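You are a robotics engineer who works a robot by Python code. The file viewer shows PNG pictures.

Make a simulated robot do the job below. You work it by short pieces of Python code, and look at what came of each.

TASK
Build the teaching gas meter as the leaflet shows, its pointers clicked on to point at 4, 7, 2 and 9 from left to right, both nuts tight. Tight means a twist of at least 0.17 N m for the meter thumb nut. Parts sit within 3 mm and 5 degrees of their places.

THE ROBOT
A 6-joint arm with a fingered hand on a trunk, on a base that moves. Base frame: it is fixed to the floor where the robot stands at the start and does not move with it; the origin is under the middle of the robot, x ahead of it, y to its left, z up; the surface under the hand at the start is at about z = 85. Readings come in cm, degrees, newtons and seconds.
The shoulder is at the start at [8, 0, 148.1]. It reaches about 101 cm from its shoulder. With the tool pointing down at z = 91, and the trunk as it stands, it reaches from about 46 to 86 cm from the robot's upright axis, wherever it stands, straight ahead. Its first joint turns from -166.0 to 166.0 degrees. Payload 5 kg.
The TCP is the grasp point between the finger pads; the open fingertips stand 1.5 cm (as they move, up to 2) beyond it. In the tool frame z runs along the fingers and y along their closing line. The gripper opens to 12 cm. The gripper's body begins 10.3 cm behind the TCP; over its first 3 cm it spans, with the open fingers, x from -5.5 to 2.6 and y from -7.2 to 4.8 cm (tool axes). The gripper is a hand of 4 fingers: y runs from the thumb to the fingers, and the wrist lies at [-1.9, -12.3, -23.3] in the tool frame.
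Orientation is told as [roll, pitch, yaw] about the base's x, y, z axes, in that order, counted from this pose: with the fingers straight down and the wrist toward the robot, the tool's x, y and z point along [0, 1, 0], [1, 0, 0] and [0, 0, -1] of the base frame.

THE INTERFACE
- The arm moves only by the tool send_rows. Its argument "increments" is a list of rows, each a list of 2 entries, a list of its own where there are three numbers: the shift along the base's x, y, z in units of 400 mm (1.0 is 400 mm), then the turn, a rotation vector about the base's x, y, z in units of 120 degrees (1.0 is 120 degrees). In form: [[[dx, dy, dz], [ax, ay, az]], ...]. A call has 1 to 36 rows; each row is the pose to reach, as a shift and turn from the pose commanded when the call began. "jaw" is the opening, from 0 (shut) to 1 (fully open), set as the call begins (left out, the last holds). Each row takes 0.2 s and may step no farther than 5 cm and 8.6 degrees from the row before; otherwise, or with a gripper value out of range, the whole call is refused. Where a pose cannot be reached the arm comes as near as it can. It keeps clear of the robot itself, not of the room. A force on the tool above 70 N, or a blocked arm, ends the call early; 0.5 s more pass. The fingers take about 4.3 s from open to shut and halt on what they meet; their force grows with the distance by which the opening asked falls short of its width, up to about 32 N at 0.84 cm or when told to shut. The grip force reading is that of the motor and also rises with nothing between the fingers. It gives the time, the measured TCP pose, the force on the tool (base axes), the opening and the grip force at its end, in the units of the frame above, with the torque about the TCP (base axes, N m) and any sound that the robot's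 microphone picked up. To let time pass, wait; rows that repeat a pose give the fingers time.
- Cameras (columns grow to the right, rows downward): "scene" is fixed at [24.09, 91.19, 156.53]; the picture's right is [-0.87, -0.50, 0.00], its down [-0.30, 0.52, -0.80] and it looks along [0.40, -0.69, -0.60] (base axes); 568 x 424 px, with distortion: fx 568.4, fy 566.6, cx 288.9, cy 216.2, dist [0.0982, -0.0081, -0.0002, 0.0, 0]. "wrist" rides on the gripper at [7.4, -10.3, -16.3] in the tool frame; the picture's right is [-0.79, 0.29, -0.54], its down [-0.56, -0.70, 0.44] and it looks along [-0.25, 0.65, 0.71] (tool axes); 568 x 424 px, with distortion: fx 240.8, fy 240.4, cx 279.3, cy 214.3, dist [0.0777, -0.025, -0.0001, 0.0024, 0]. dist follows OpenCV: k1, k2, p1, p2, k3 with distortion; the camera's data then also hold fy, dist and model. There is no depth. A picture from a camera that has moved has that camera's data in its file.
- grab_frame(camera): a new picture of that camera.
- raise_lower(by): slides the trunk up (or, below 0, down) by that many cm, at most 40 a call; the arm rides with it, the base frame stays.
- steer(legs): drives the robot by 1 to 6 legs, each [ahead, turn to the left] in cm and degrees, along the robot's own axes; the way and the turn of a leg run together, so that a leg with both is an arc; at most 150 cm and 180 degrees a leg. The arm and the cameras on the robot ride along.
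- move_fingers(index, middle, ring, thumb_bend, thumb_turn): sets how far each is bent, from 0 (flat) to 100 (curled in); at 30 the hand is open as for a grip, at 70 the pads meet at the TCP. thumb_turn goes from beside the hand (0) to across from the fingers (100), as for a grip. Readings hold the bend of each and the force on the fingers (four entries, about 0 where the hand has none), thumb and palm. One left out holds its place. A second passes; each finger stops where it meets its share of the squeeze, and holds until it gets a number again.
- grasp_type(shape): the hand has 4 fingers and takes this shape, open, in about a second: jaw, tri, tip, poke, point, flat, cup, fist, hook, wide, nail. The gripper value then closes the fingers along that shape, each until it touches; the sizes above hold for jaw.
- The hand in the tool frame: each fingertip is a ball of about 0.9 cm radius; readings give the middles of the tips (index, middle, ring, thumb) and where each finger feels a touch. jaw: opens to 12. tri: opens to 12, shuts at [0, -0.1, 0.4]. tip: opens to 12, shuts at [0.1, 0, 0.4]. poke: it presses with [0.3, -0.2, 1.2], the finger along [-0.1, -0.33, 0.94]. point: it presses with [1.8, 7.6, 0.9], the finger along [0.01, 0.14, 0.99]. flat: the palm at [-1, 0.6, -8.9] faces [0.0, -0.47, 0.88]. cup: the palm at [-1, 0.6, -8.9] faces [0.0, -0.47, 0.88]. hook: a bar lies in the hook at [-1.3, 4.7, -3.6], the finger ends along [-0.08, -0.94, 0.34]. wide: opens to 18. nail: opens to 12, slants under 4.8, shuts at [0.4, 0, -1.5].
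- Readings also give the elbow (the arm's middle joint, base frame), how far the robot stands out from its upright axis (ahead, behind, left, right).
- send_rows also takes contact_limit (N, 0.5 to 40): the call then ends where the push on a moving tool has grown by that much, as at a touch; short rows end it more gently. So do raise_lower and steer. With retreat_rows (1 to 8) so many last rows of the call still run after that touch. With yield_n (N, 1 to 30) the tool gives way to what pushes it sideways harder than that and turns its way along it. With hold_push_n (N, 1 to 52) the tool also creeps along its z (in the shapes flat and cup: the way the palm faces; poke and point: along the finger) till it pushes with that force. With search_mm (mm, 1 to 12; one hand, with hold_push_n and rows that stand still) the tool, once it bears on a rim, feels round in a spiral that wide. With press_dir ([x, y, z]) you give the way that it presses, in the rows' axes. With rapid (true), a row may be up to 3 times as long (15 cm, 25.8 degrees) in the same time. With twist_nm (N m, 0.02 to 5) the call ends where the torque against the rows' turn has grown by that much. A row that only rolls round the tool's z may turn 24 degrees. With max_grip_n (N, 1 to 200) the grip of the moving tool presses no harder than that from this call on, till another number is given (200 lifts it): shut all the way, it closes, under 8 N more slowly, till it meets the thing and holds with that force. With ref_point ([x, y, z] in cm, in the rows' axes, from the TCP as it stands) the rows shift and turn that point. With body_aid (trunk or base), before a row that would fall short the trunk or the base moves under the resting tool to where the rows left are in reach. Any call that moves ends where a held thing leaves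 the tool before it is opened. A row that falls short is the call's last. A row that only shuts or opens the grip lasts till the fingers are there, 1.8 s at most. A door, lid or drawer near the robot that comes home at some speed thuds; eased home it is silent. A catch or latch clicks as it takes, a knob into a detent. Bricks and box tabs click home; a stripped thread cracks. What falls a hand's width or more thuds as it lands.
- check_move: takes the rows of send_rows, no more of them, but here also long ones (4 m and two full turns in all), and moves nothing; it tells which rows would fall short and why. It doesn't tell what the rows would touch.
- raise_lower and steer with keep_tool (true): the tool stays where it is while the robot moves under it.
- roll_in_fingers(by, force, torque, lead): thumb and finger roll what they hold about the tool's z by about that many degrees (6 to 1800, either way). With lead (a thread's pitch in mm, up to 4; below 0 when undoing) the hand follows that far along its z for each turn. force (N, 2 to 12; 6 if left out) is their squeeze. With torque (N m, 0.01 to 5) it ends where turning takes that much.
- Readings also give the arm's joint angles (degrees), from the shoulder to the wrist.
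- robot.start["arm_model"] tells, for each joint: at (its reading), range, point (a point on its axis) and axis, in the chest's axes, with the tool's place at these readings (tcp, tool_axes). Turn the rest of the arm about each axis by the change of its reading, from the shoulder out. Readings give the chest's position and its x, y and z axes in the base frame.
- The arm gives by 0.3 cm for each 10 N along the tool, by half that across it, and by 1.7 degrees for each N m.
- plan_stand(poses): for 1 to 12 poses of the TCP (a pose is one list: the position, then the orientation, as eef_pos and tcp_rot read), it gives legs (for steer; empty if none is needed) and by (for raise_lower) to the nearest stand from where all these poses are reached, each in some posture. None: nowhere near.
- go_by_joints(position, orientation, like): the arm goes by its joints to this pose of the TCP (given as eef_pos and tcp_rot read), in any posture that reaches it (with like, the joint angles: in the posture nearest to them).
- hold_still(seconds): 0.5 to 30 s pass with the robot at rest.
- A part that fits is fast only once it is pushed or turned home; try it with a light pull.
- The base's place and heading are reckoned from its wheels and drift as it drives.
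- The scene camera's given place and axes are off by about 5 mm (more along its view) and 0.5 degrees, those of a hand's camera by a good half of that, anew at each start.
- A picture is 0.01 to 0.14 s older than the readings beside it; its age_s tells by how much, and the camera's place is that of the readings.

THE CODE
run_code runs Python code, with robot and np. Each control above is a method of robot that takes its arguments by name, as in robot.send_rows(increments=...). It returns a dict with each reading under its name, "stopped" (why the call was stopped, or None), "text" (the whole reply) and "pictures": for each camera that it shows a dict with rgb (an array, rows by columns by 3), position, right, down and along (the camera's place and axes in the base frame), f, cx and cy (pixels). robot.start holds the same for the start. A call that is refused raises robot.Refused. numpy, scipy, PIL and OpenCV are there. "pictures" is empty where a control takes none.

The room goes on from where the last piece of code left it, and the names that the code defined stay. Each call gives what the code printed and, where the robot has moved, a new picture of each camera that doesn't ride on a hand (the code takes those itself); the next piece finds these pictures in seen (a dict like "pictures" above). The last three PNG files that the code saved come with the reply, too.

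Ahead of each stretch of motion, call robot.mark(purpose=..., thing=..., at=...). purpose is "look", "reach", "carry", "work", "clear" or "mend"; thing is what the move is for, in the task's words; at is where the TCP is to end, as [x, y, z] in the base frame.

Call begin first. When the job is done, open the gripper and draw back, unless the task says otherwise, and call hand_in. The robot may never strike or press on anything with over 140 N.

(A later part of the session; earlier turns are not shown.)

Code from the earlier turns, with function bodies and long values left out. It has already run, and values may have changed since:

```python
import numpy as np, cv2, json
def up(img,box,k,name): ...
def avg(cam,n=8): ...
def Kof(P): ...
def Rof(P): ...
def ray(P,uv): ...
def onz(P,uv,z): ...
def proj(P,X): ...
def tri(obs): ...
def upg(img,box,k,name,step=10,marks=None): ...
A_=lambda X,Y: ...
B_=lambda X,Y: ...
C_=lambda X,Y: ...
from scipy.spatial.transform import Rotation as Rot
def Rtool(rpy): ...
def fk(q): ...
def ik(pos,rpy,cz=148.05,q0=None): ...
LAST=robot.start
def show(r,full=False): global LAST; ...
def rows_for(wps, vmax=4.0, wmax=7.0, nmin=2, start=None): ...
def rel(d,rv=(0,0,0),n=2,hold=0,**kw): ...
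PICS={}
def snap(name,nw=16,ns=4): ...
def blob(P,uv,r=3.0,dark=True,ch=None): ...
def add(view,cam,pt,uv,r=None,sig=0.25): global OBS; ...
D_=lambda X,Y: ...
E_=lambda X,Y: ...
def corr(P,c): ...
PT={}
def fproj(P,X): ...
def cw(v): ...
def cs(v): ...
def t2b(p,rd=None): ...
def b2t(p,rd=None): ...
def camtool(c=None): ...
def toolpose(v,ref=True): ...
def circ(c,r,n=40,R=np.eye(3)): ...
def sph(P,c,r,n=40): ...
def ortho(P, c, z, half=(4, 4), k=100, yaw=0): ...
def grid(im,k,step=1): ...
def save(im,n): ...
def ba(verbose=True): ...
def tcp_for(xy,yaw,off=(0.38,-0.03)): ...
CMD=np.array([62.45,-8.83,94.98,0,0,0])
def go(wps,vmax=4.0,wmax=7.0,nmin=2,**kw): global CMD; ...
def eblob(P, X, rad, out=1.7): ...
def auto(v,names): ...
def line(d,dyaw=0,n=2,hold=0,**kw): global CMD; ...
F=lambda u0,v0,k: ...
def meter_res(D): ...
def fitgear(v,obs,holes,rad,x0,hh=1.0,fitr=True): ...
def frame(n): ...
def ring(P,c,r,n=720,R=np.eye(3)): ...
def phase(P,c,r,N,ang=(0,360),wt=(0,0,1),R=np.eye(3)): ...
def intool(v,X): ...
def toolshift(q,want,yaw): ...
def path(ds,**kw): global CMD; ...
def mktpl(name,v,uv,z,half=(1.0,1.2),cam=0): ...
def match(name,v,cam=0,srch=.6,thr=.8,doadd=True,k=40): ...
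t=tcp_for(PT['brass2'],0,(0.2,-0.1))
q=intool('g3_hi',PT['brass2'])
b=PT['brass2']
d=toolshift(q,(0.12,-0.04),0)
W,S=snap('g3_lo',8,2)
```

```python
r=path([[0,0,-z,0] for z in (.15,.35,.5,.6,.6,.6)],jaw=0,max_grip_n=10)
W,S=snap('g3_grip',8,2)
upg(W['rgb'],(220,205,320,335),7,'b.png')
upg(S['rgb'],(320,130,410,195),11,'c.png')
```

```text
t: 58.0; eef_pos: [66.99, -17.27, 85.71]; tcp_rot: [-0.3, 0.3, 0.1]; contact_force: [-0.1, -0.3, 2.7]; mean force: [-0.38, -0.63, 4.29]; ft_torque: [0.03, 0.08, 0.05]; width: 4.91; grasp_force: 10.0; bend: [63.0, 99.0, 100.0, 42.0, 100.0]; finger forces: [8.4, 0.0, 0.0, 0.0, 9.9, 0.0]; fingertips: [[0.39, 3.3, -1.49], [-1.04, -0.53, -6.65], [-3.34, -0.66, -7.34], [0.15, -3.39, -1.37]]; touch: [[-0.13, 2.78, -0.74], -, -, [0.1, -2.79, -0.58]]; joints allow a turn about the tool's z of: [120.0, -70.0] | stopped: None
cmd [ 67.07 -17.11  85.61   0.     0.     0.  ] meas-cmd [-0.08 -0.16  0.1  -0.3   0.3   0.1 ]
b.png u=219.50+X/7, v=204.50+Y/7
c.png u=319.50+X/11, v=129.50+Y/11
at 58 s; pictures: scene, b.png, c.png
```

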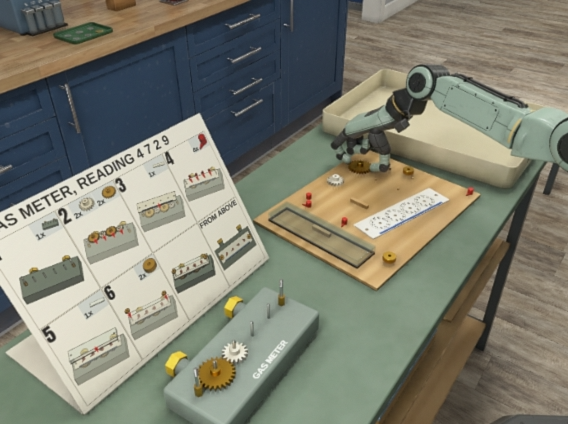

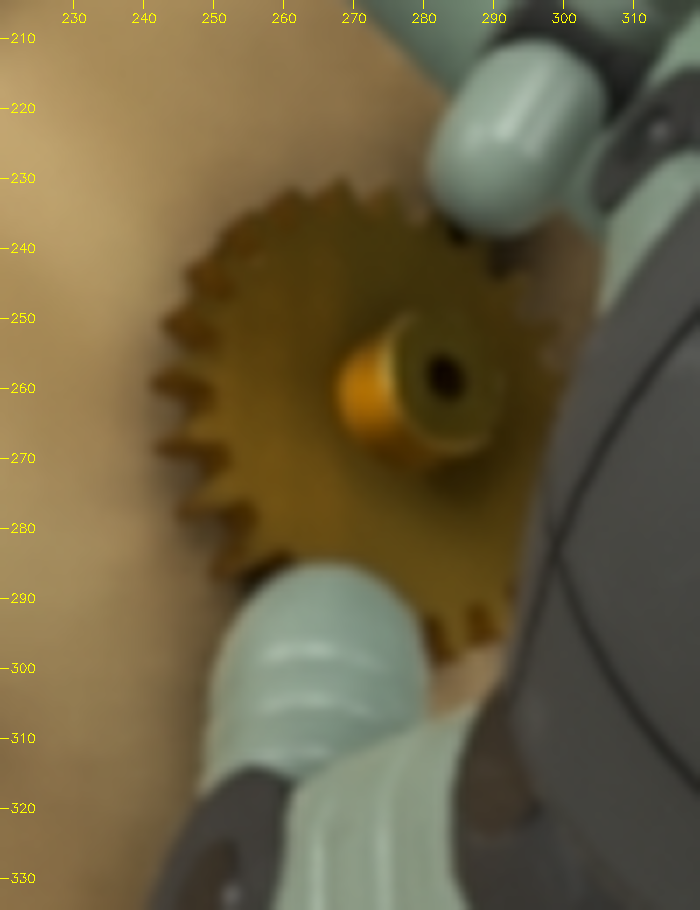

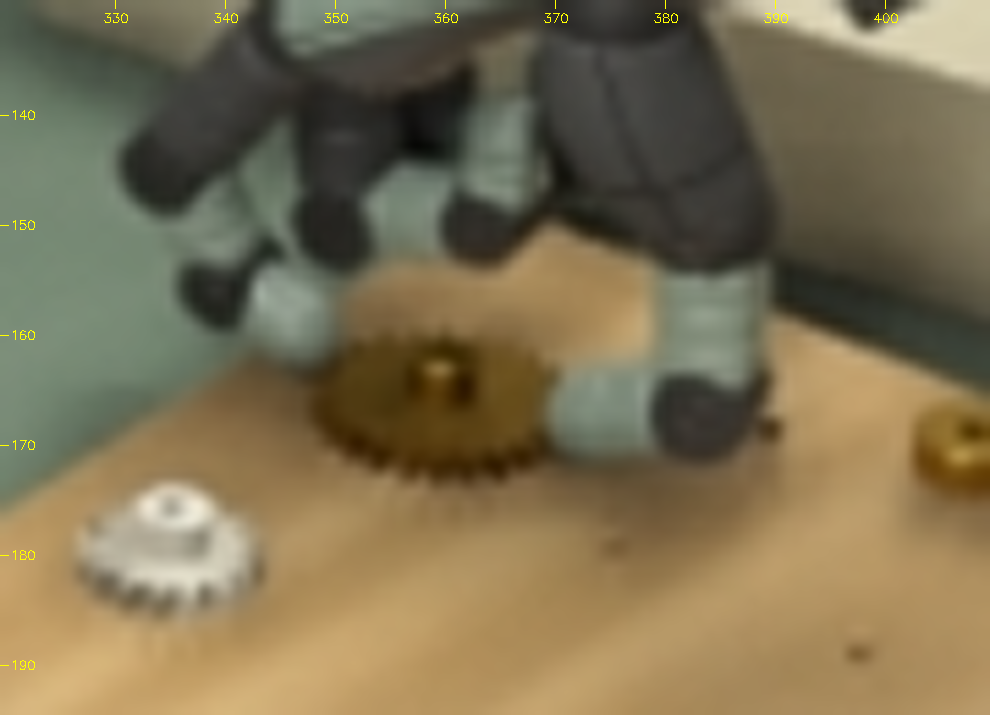

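```python
t=tcp_for(PT['pt3'],12,(0.15,-0.05))
robot.mark(purpose='carry',thing='brass gear',at=[t[0],t[1],89.5])
r=path([[0,0,z,0] for z in (.2,.45,.7,.95,1.2)])
W,S=snap('g3_up',8,2)
print(blob(PICS['g3_grip'][0],(283,258.3),4.5),blob(W,(283,258.3),4.5))
upg(W['rgb'],(220,205,320,335),7,'b.png')
upg(S['rgb'],(320,130,410,195),11,'c.png')
```

```text
t: 59.4; eef_pos: [67.03, -17.25, 86.84]; tcp_rot: [-0.3, 0.2, 0.0]; contact_force: [-0.6, -0.3, -1.7]; ft_torque: [-0.02, 0.0, 0.03]; width: 4.9; grasp_force: 9.9; bend: [63.0, 100.0, 100.0, 42.0, 100.0]; finger forces: [7.0, 0.0, 0.0, 0.1, 7.1, 0.0]; fingertips: [[0.39, 3.3, -1.49], [-1.17, -0.27, -6.8], [-3.36, -0.64, -7.76], [0.15, -3.39, -1.37]]; touch: [[-0.18, 2.77, -0.7], -, -, [-0.25, -2.79, -0.45]]; joints allow a turn about the tool's z of: [120.0, -70.0] | stopped: None
cmd [ 67.07 -17.11  86.81   0.     0.     0.  ] meas-cmd [-0.04 -0.14  0.03 -0.3   0.2   0.  ]
[283.14274348 258.51034373] [281.19649026 258.0789001 ]
b.png u=219.50+X/7, v=204.50+Y/7
c.png u=319.50+X/11, v=129.50+Y/11
at 59 s; pictures: scene, b.png, c.png
```

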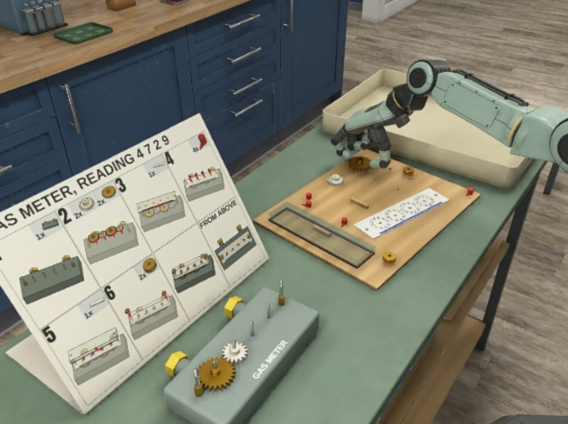

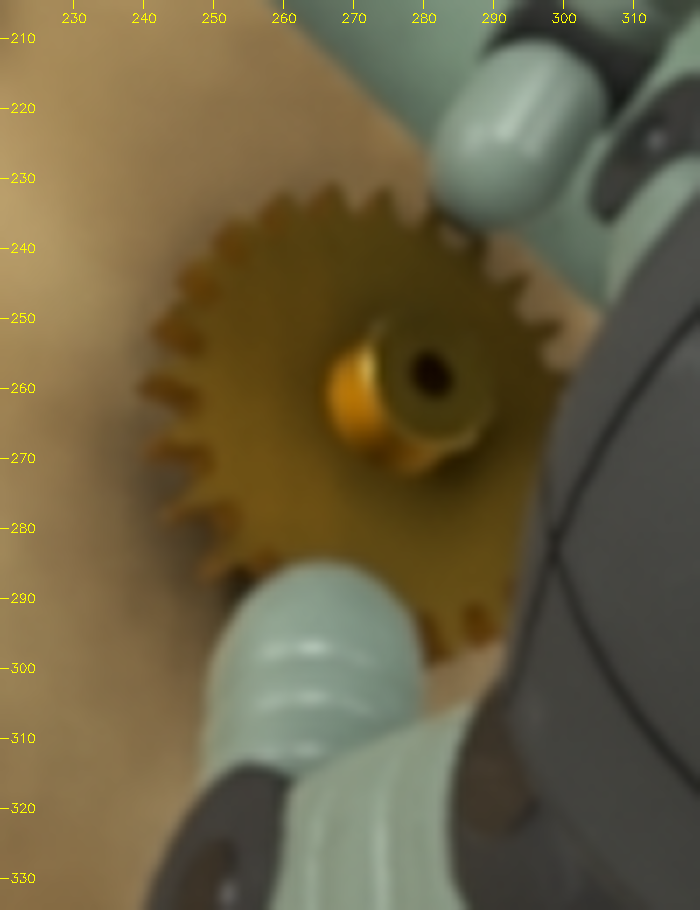

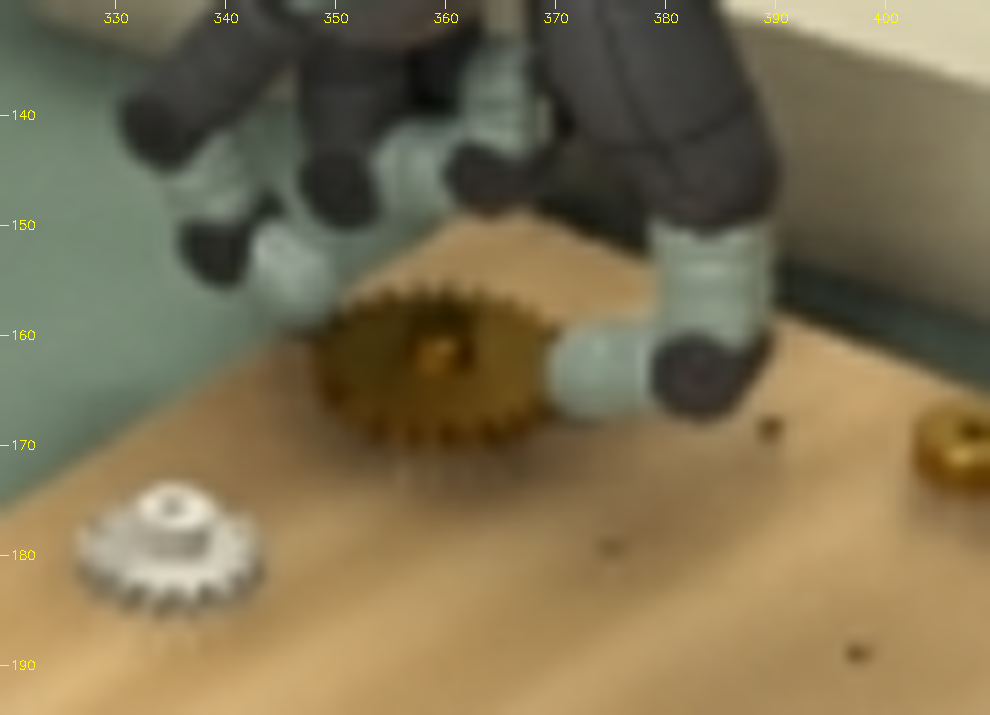

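```python
W,S=snap('g3_up',24,4)
print(blob(W,(283,258.3),4.5))
fw=F(219.5,204.5,7)
upg(W['rgb'],(232,222,308,305),14,'a.png')
upg(PICS['g3_grip'][0]['rgb'],(232,222,308,305),14,'b.png')
g=lambda im:np.clip(255*(im/255.)**.7,0,255).astype(np.uint8)
upg(np.vstack([g(S['rgb'][150:178,340:380]),g(PICS['g3_grip'][1]['rgb'][150:178,340:380])]),(0,0,40,56),20,'c.png')
```

```text
[281.19402374 258.08773366]
a.png u=231.50+X/14, v=221.50+Y/14
b.png u=231.50+X/14, v=221.50+Y/14
c.png u=-0.50+X/20, v=-0.50+Y/20
at 59 s; pictures: a.png, b.png, c.png
```

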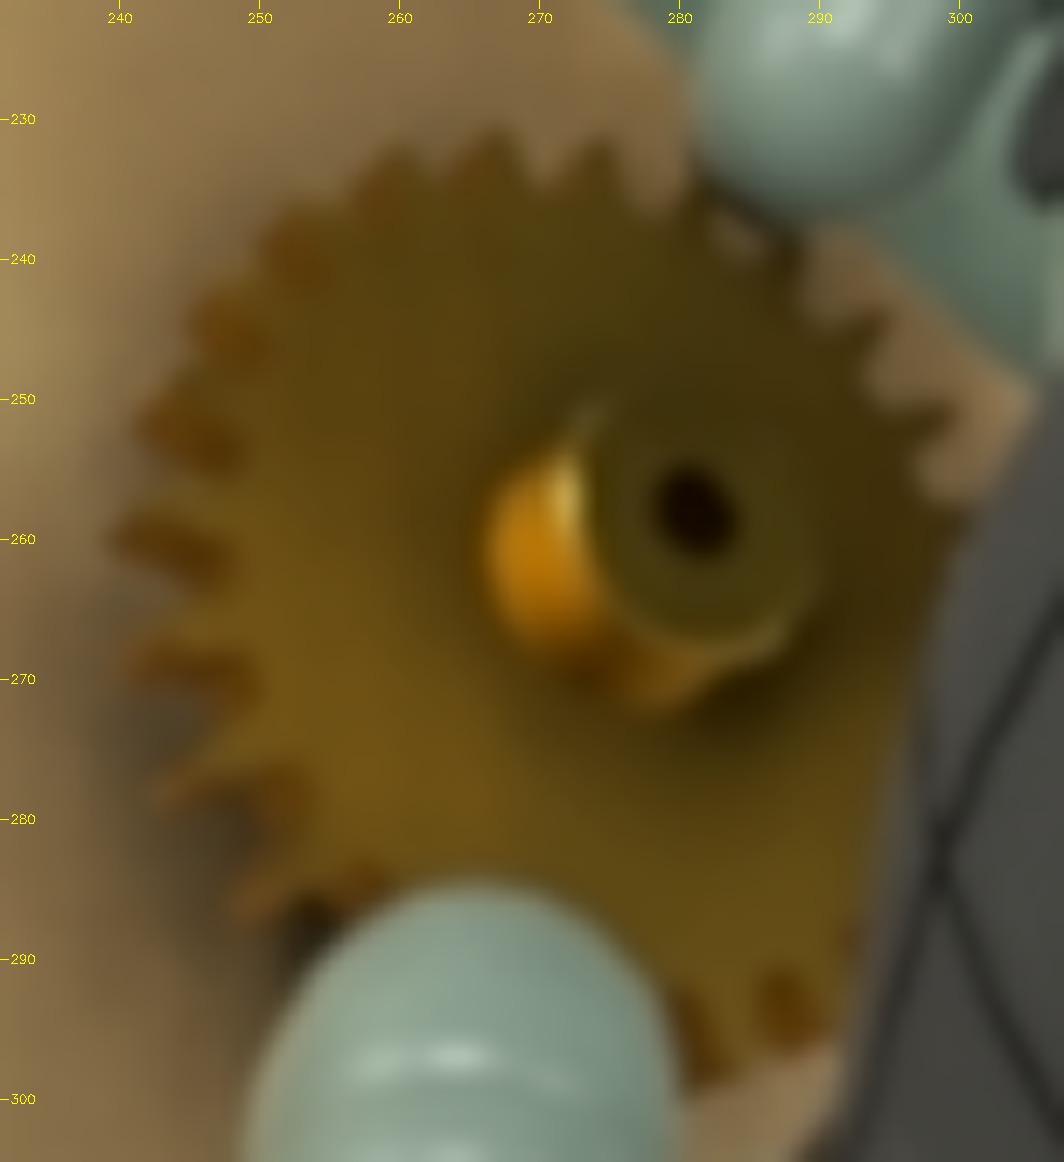

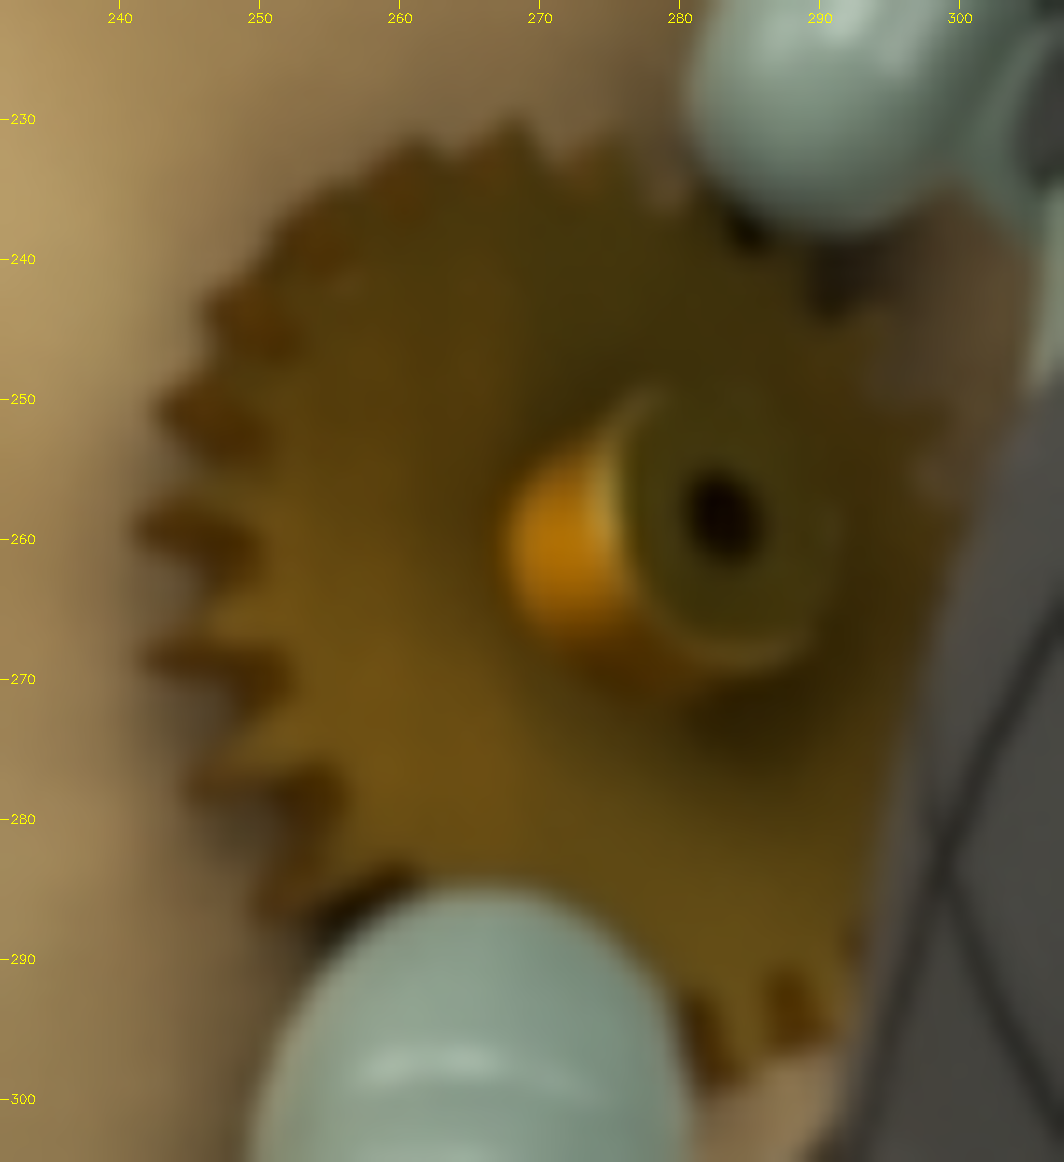

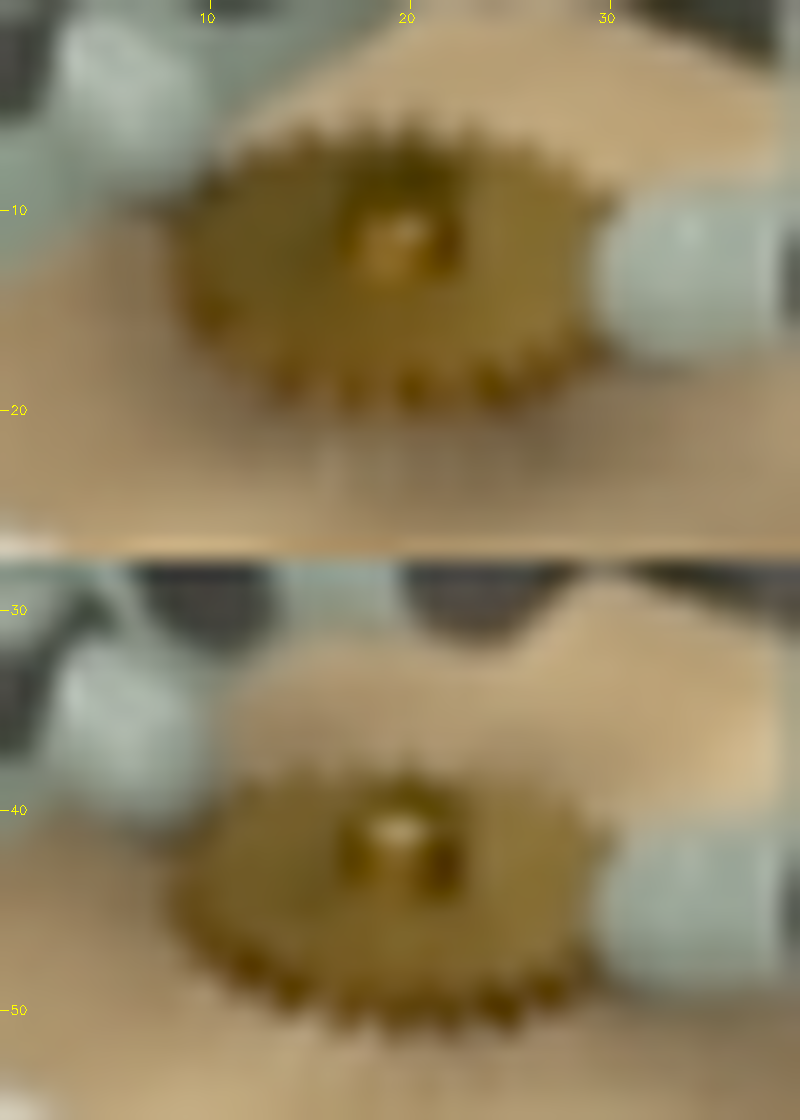

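```python
r=path([[0,0,z,0] for z in np.linspace(.15,1.3,8)])
W,S=snap('g3_up2',16,2)
print(blob(W,(281,258.3),4.5))
upg(W['rgb'],(232,222,308,305),14,'a.png')
```

```text
t: 61.4; eef_pos: [67.05, -17.16, 87.97]; tcp_rot: [-0.3, 0.1, 0.0]; contact_force: [-0.9, 0.1, -0.8]; ft_torque: [0.01, 0.01, -0.01]; width: 4.9; grasp_force: 10.1; bend: [63.0, 100.0, 100.0, 42.0, 100.0]; finger forces: [6.9, 0.0, 0.0, 0.2, 7.2, 0.1]; fingertips: [[0.39, 3.3, -1.49], [-1.17, -0.27, -6.8], [-3.36, -0.64, -7.76], [0.15, -3.39, -1.37]]; touch: [[-0.19, 2.8, -0.69], -, -, [-0.17, -2.79, -0.39]]; joints allow a turn about the tool's z of: [120.0, -70.0] | stopped: None
cmd [ 67.07 -17.11  88.11   0.     0.     0.  ] meas-cmd [-0.02 -0.05 -0.14 -0.3   0.1   0.  ]
[281.19161504 258.04365365]
a.png u=231.50+X/14, v=221.50+Y/14
at 61 s; pictures: scene, a.png
```

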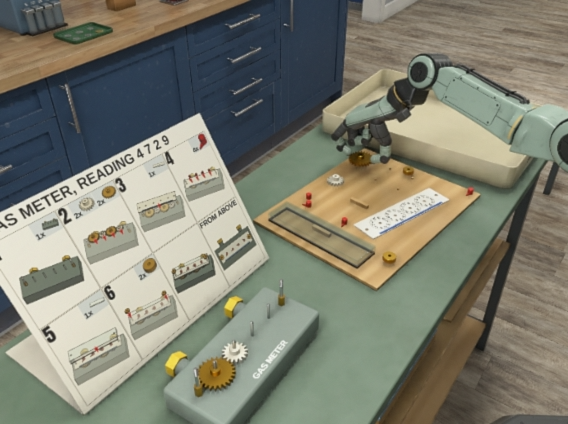

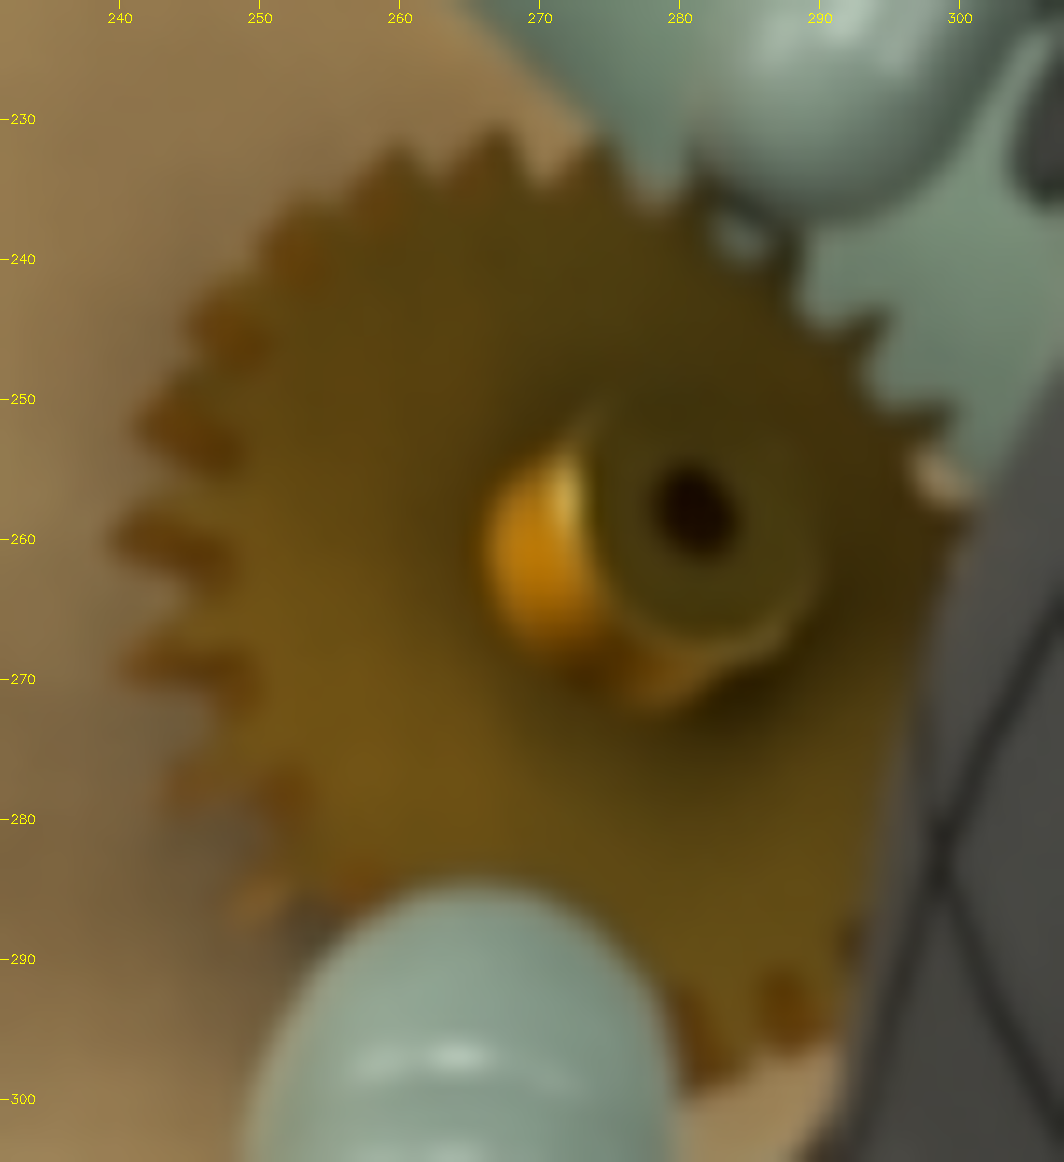

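```python
yaw=11;t=tcp_for(PT['pt3'],yaw,(0.15,-0.03))
go([[66.3,-12,93,1],[60.5,26,98,8],[t[0],t[1]-1,97,yaw],[t[0],t[1],93.5,yaw]],vmax=3.2)
W,S=snap('p3_lo')
print(blob(W,(281,258.3),4.5))
upg(W['rgb'],(110,110,380,400),4,'a.png',marks=fproj(cw('p3_lo'),[PT[k] for k in('studL','colL','pt1','pb2','pb3','pt2','pt3','colR','studR')]))
upg(W['rgb'],(232,222,308,305),14,'b.png')
upg(S['rgb'],(215,290,295,360),13,'c.png')
```

```text
t: 69.0; eef_pos: [58.43, 41.8, 93.54]; tcp_rot: [0.1, 0.0, 11.0]; contact_force: [0.2, 0.0, -1.0]; ft_torque: [0.0, -0.02, -0.01]; width: 4.96; grasp_force: 9.8; bend: [63.0, 100.0, 100.0, 43.0, 100.0]; finger forces: [8.0, 0.1, 0.0, 0.1, 8.1, 0.0]; fingertips: [[0.21, 3.27, -1.44], [-1.09, -0.17, -6.99], [-3.28, -0.47, -7.77], [0.29, -3.32, -1.44]]; touch: [[-0.17, 2.89, -0.41], -, -, [-0.11, -2.68, -0.56]]; joints allow a turn about the tool's z of: [70.0, -110.0] | stopped: None
cmd [58.49 41.87 93.5   0.    0.   11.  ] meas-cmd [-0.06 -0.07  0.04  0.1   0.    0.  ]
[280.50968213 256.47972232]
a.png u=109.50+X/4, v=109.50+Y/4
b.png u=231.50+X/14, v=221.50+Y/14
c.png u=214.50+X/13, v=289.50+Y/13
at 69 s; pictures: scene, a.png, b.png, c.png
```

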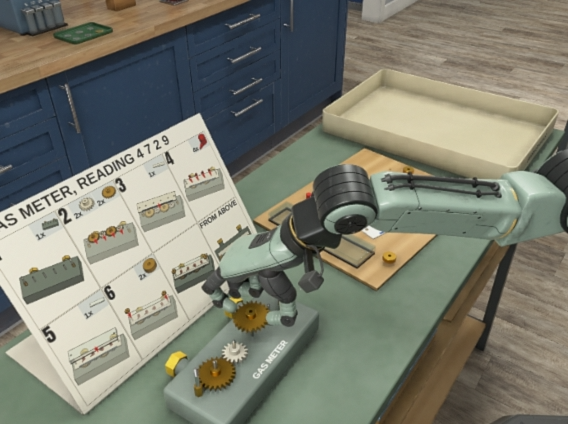

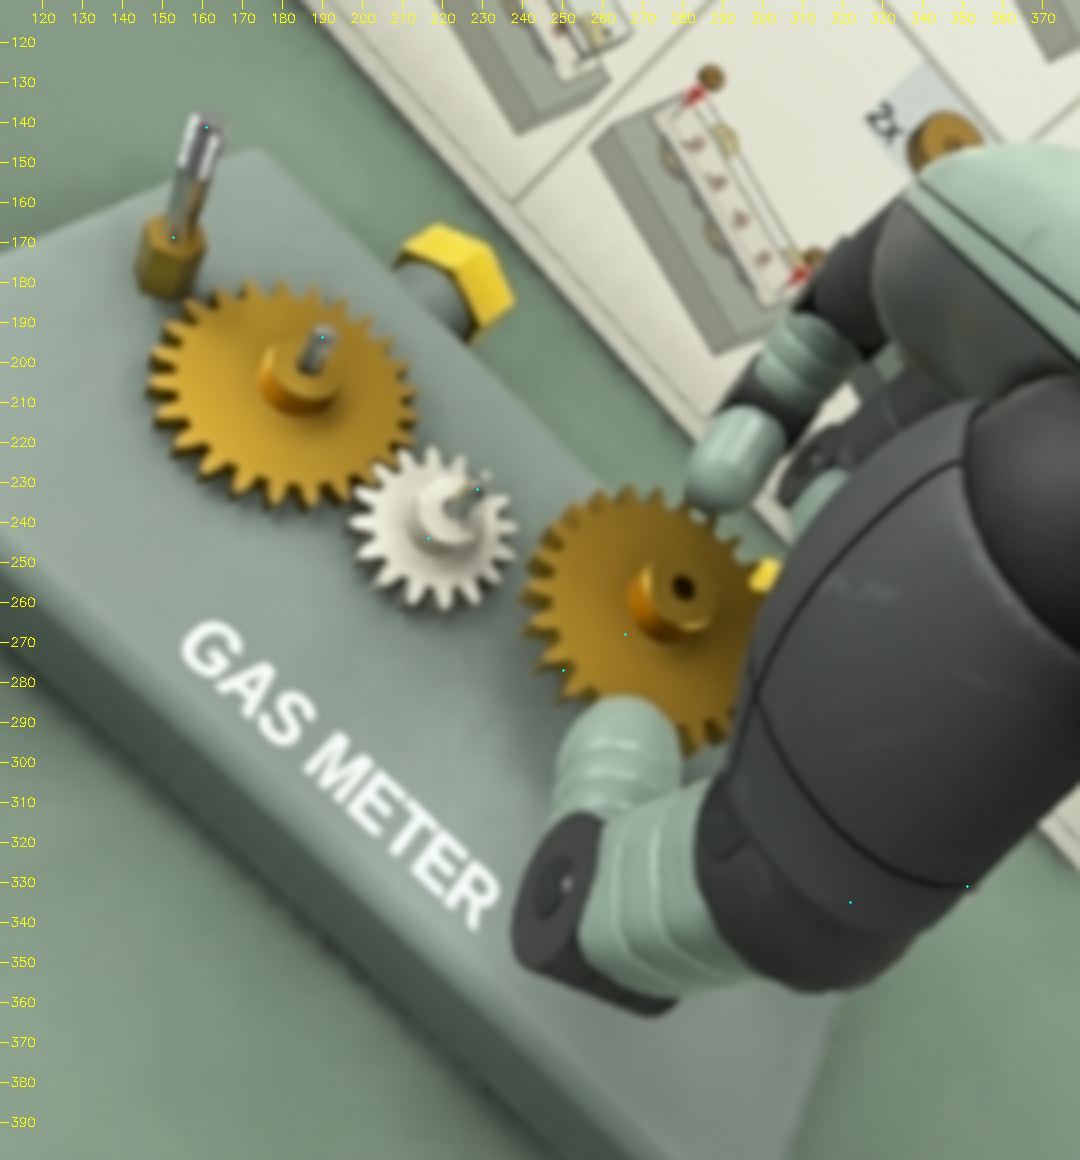

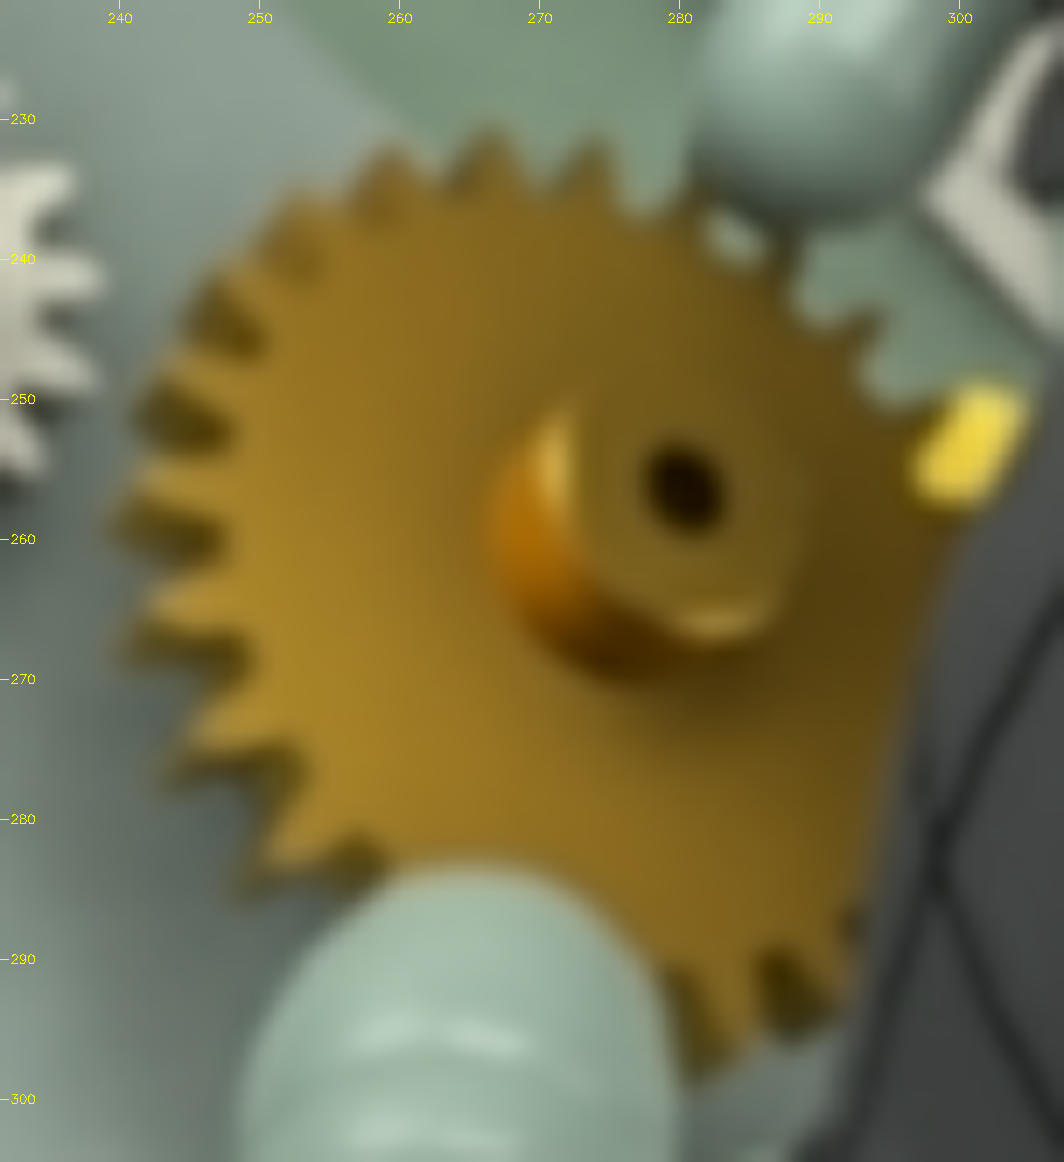

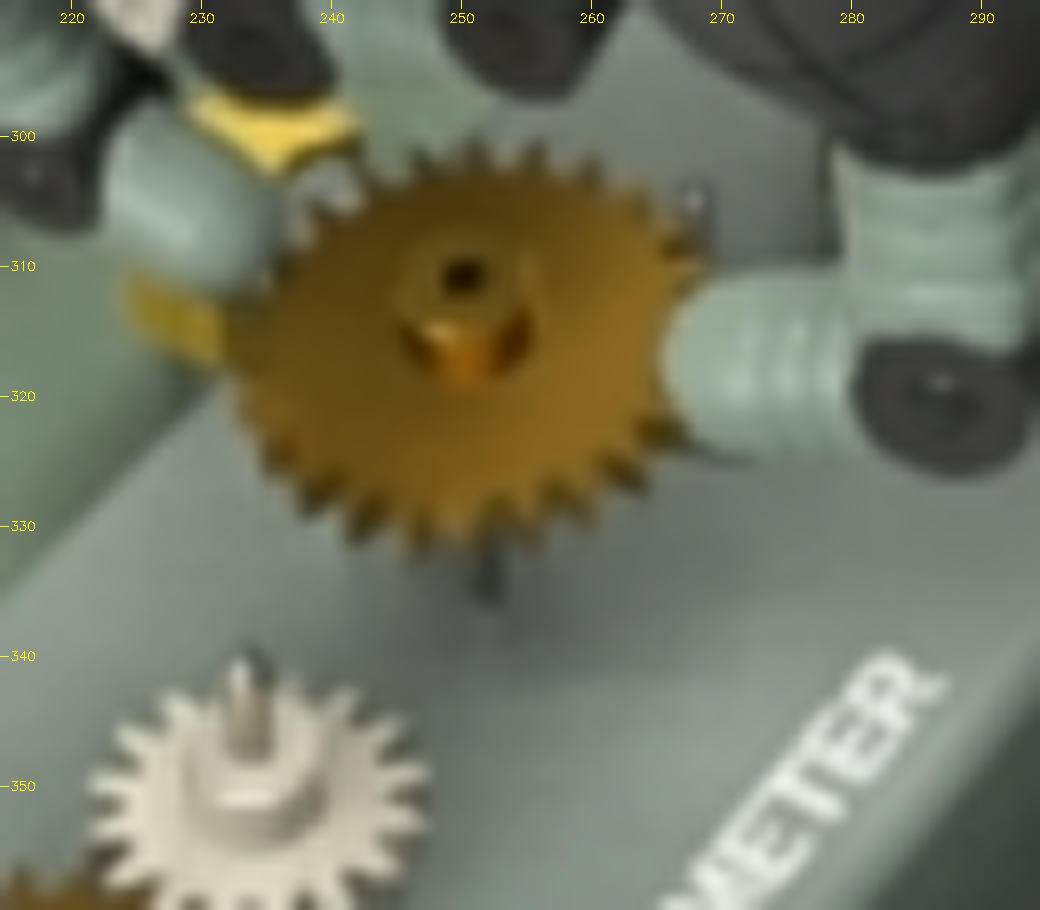

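```python
for n_ in('tx1','tx2','tx3'): match(n_,'p3_lo')
f4=F(109.5,109.5,4)
for k,uv in dict(studL=f4(207,125),colL=f4(175,233),pt1=f4(322,335)).items(): add('p3_lo',0,k,uv,None,.6)
ba(['pt3'])
fw=F(231.5,221.5,14);fs=F(214.5,289.5,13)
tw=[fw(*p) for p in [(605,135),(500,127),(398,143),(307,188),(230,260),(172,360),(145,478),(152,610),(192,742),(268,863),(884,312),(750,1055),(847,1000)]]
ts=[fs(*p) for p in [(367,170),(418,147),(476,138),(538,141),(595,155),(648,185),(685,225),(707,272),(222,352),(236,410),(267,463),(315,500),(380,528),(447,538),(510,532),(575,512),(632,475)]]
c,n=fitgear('p3_lo',[(0,tw),(1,ts)],[(0,blob(W,fw(686,489),4.5)),(1,blob(S,fs(463,275),2.6))],2.83,[58.5,42,94.3],1.05)
print('to pin',PT['pt3']-(c-n*.6))
mk=np.r_[circ(c,2.83,48,frame(n)),circ(c-n*.6,2.83,48,frame(n)),circ(c,.8,20,frame(n)),circ(c+n*1.05,.8,20,frame(n))]
upg(W['rgb'],(232,222,308,305),12,'a.png',marks=fproj(cw('p3_lo'),mk))
upg(S['rgb'],(225,295,280,345),16,'c.png',marks=fproj(cs('p3_lo'),mk))
print('white',phase(cw('p3_lo'),PT['pb2']+[0,0,.6],1.78,16),'brass',[phase(cw('p3_lo'),c,2.65,24,a,(1,0,-1),R=frame(n)) for a in((15,60),(90,150))])
```

```text
tx1 [0.09 0.04] 0.95; tx2 [0.07 0.04] 0.9; tx3 [0.08 0.05] 0.94; w [ 0.47 -0.05  0.22 -0.32 -0.01  0.15] sd [0.05 0.05 0.09 0.12 0.12 0.08] s [ 0.57 -0.35 -0.27 -0.23  0.2   0.44] cost 47.7 n 134
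g2_lo [-0.02  0.06 -0.01  0.04  0.01 -0.  ]
p2_lo [ 0.01  0.04  0.07  0.04  0.01 -0.02]
g3_hi [-0.01  0.01  0.   -0.    0.    0.07]
p3_lo [ 0.01  0.04 -0.05  0.04  0.01  0.01]
pt3 [58.44 42.01 92.6 ] [0.06 0.05 0.08] [0.3, 0.1, 0.5]
cost 6.0 c [58.46 42.03 94.12] n [-0.02   0.127  0.992] r,h [2.82 1.03] sd [0.024 0.02  0.033 0.009 0.008 0.012 0.037]
tool: c [ 0.2   0.09 -0.57] n [ 0.13   0.006 -0.991]
to pin [-0.02666272  0.0544062  -0.92055213]
a.png u=231.50+X/12, v=221.50+Y/12
c.png u=224.50+X/16, v=294.50+Y/16
white (np.float64(-1.2), np.float64(28.5)) brass [(np.float64(2.23), np.float64(9.0)), (np.float64(2.23), np.float64(10.5))]
at 69 s; pictures: a.png, c.png
```

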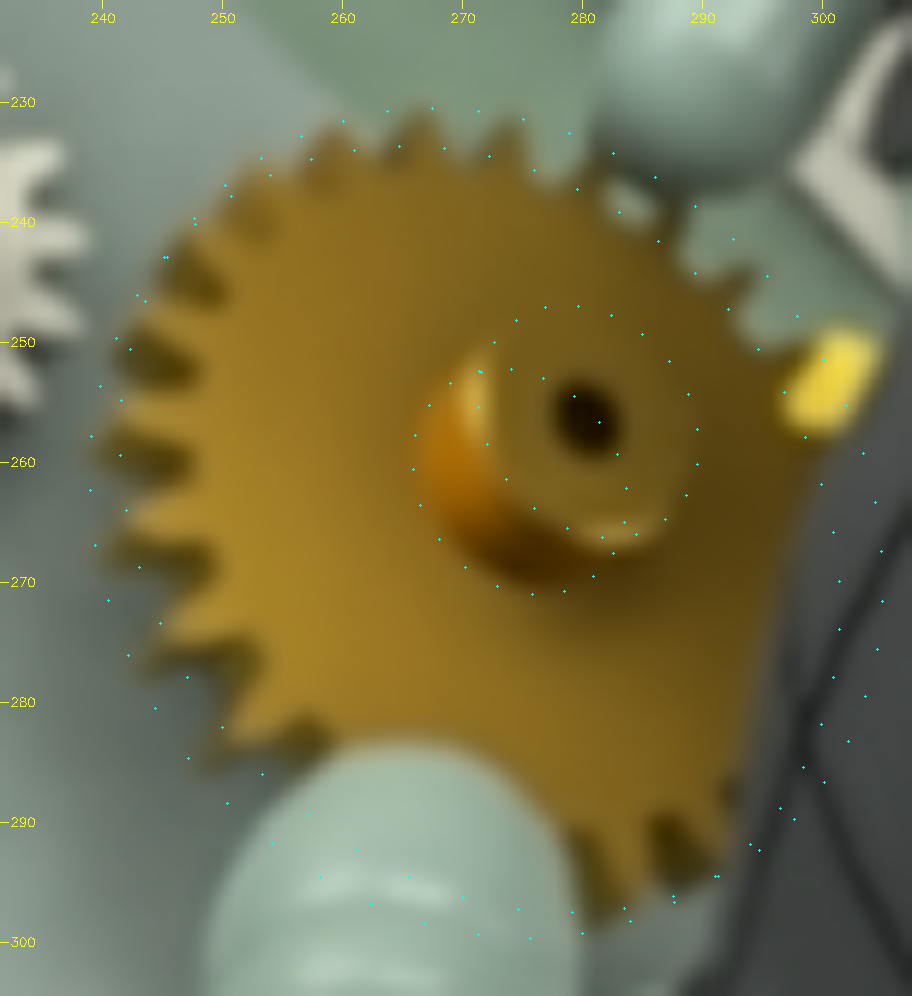

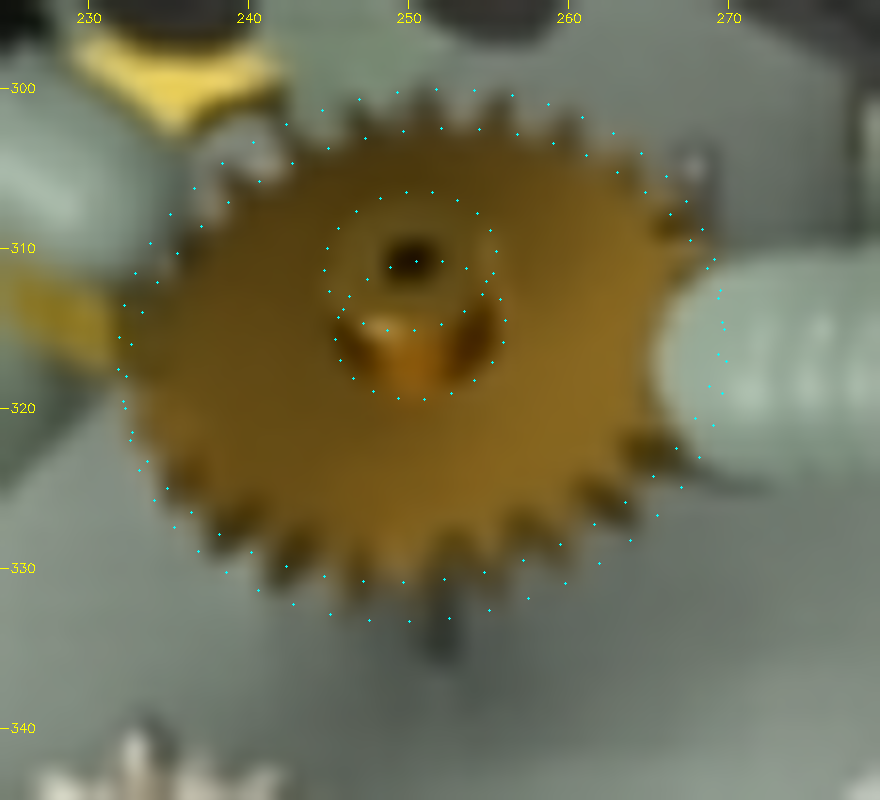

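```python
def about(ref,rv,d,n=3,**kw):
    # turn by rotation vector rv (deg) about the base point ref, and shift by d
    global CMD
    Rr=Rot.from_rotvec(rv,degrees=True);o=np.array(ref)-np.array(LAST['eef_pos']);rows=[]
    for i in range(1,n+1):
        s=i/n;Ri=Rot.from_rotvec(np.array(rv)*s,degrees=True);sh=o-Ri.apply(o)+np.array(d)*s;rows.append([list(sh/40),list(np.array(rv)*s/120)])
    r=show(robot.send_rows(increments=rows,**kw))
    CMD[:3]+=sh;CMD[3:]=(Rr*Rot.from_euler('xyz',CMD[3:],degrees=True)).as_euler('xyz',degrees=True)
    print('cmd',CMD.round(2),'meas-cmd',(np.r_[r['eef_pos'],r['tcp_rot']]-CMD).round(2));return r
p,R=toolpose('p3_lo');bt=(c-n*.6-p)@R;nt=n@R
about(c-n*.6,[6,1,1.2],[-.03,.05,-.5],4)
W,S=snap('p3_lo2')
print(blob(W,(281,257),4.5))
for n_ in('tx1','tx2','tx3'): match(n_,'p3_lo2')
ba(['pt3'])
p,R=toolpose('p3_lo2');bb=p+R@bt;n2=R@nt;print('to pin',PT['pt3']-bb,n2)
h=fproj(cs('p3_lo2'),bb+n2*1.63)[0];print(h,blob(S,h,2.6))
upg(W['rgb'],(130,120,330,350),5,'a.png',marks=fproj(cw('p3_lo2'),[PT[k] for k in('studL','colL','pt1','pb2','pb3','pt2','pt3','colR','studR')]))
```

```text
t: 70.1; eef_pos: [58.57, 41.79, 93.03]; tcp_rot: [5.7, -0.2, 12.0]; contact_force: [0.0, 0.1, -1.7]; ft_torque: [0.0, 0.01, 0.01]; width: 4.97; grasp_force: 10.4; bend: [63.0, 100.0, 100.0, 43.0, 100.0]; finger forces: [8.2, 0.0, 0.0, 0.1, 8.1, 0.0]; fingertips: [[0.21, 3.27, -1.44], [-1.09, -0.17, -6.99], [-3.28, -0.47, -7.77], [0.29, -3.32, -1.44]]; touch: [[-0.26, 2.89, -0.44], -, -, [-0.09, -2.8, -0.45]]; joints allow a turn about the tool's z of: [80.0, -110.0] | stopped: None
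cmd [58.46 41.92 92.98  6.08 -0.23 12.19] meas-cmd [ 0.11 -0.13  0.05 -0.38  0.03 -0.19]
[280.37482058 256.42978191]
tx1 [0.   0.02] 0.96; tx2 [-0.01  0.  ] 0.9; tx3 [-0. -0.] 0.9; w [ 0.47 -0.05  0.23 -0.31 -0.01  0.15] sd [0.05 0.05 0.09 0.12 0.12 0.08] s [ 0.56 -0.36 -0.27 -0.23  0.2   0.44] cost 47.8 n 137
p2_lo [ 0.01  0.04  0.06  0.04  0.01 -0.02]
g3_hi [-0.01  0.01  0.   -0.    0.01  0.07]
p3_lo [ 0.01  0.04 -0.06  0.04  0.01  0.01]
p3_lo2 [-0.01  0.01  0.03  0.   -0.    0.  ]
pt3 [58.45 42.01 92.6 ] [0.06 0.05 0.08] [0.3, 0.1, 0.5]
to pin [-4.92250463e-02 -3.56230057e-04 -5.59649498e-01] [-0.00229648  0.02735876  0.99962304]
[250.33954504 311.9413804 ] [250.26762369 312.24788516]
a.png u=129.50+X/5, v=119.50+Y/5
at 70 s; pictures: scene, a.png
```

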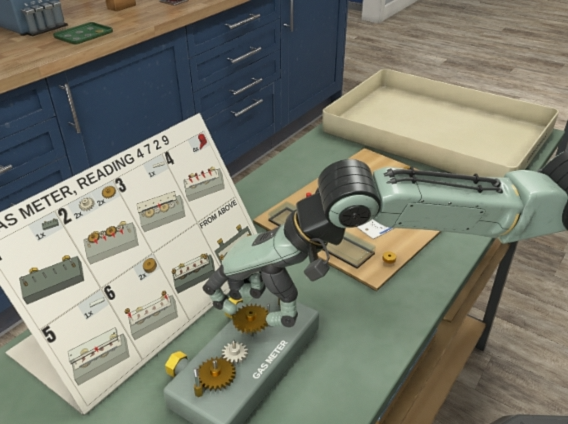

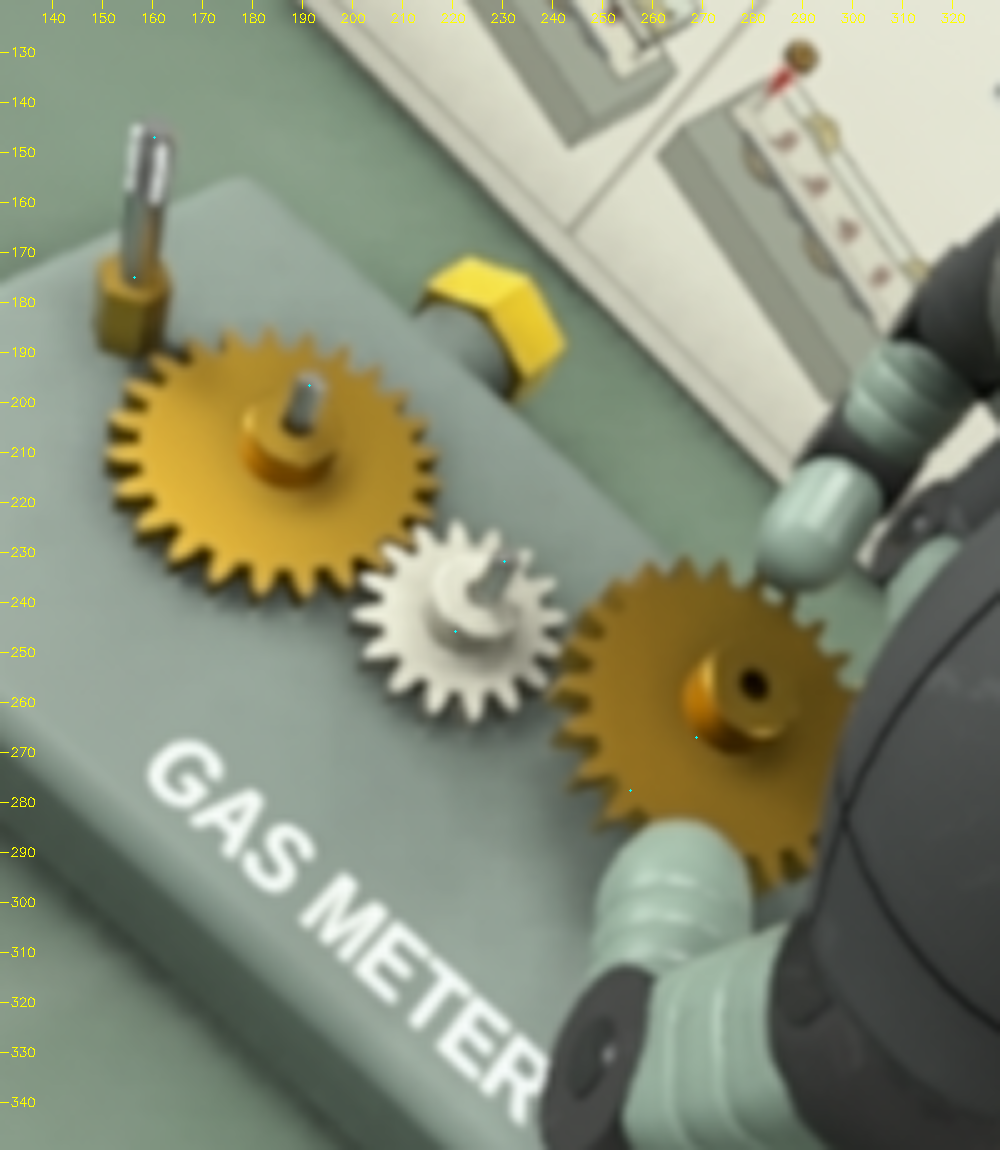

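```python
zs=[.2,.4,.6,.8,1.0,1.25,1.55,1.9,2.25,2.55,2.75,2.95,3.1,3.25]
r=path([[-.04,0,-z,0] for z in zs],contact_limit=3.5)
W,S=snap('p3_in',8,2)
upg(W['rgb'],(175,165,315,315),7,'a.png')
upg(S['rgb'],(205,295,300,385),11,'c.png')
```

```text
t: 73.2; eef_pos: [58.44, 41.89, 89.65]; tcp_rot: [5.7, -0.2, 12.0]; contact_force: [1.3, 0.9, -0.5]; ft_torque: [0.04, -0.02, 0.01]; width: 4.96; grasp_force: 10.3; bend: [62.0, 100.0, 100.0, 43.0, 100.0]; finger forces: [8.2, 0.1, 0.0, 0.0, 6.7, 0.0]; fingertips: [[0.2, 3.41, -1.4], [-1.09, -0.17, -6.99], [-3.28, -0.47, -7.77], [0.15, -3.41, -1.58]]; touch: [[-0.13, 2.89, -0.45], -, -, [-0.18, -2.68, -0.52]]; joints allow a turn about the tool's z of: [80.0, -100.0] | stopped: None
cmd [58.42 41.92 89.73  6.08 -0.23 12.19] meas-cmd [ 0.02 -0.03 -0.08 -0.38  0.03 -0.19]
a.png u=174.50+X/7, v=164.50+Y/7
c.png u=204.50+X/11, v=294.50+Y/11
at 73 s; pictures: scene, a.png, c.png
```

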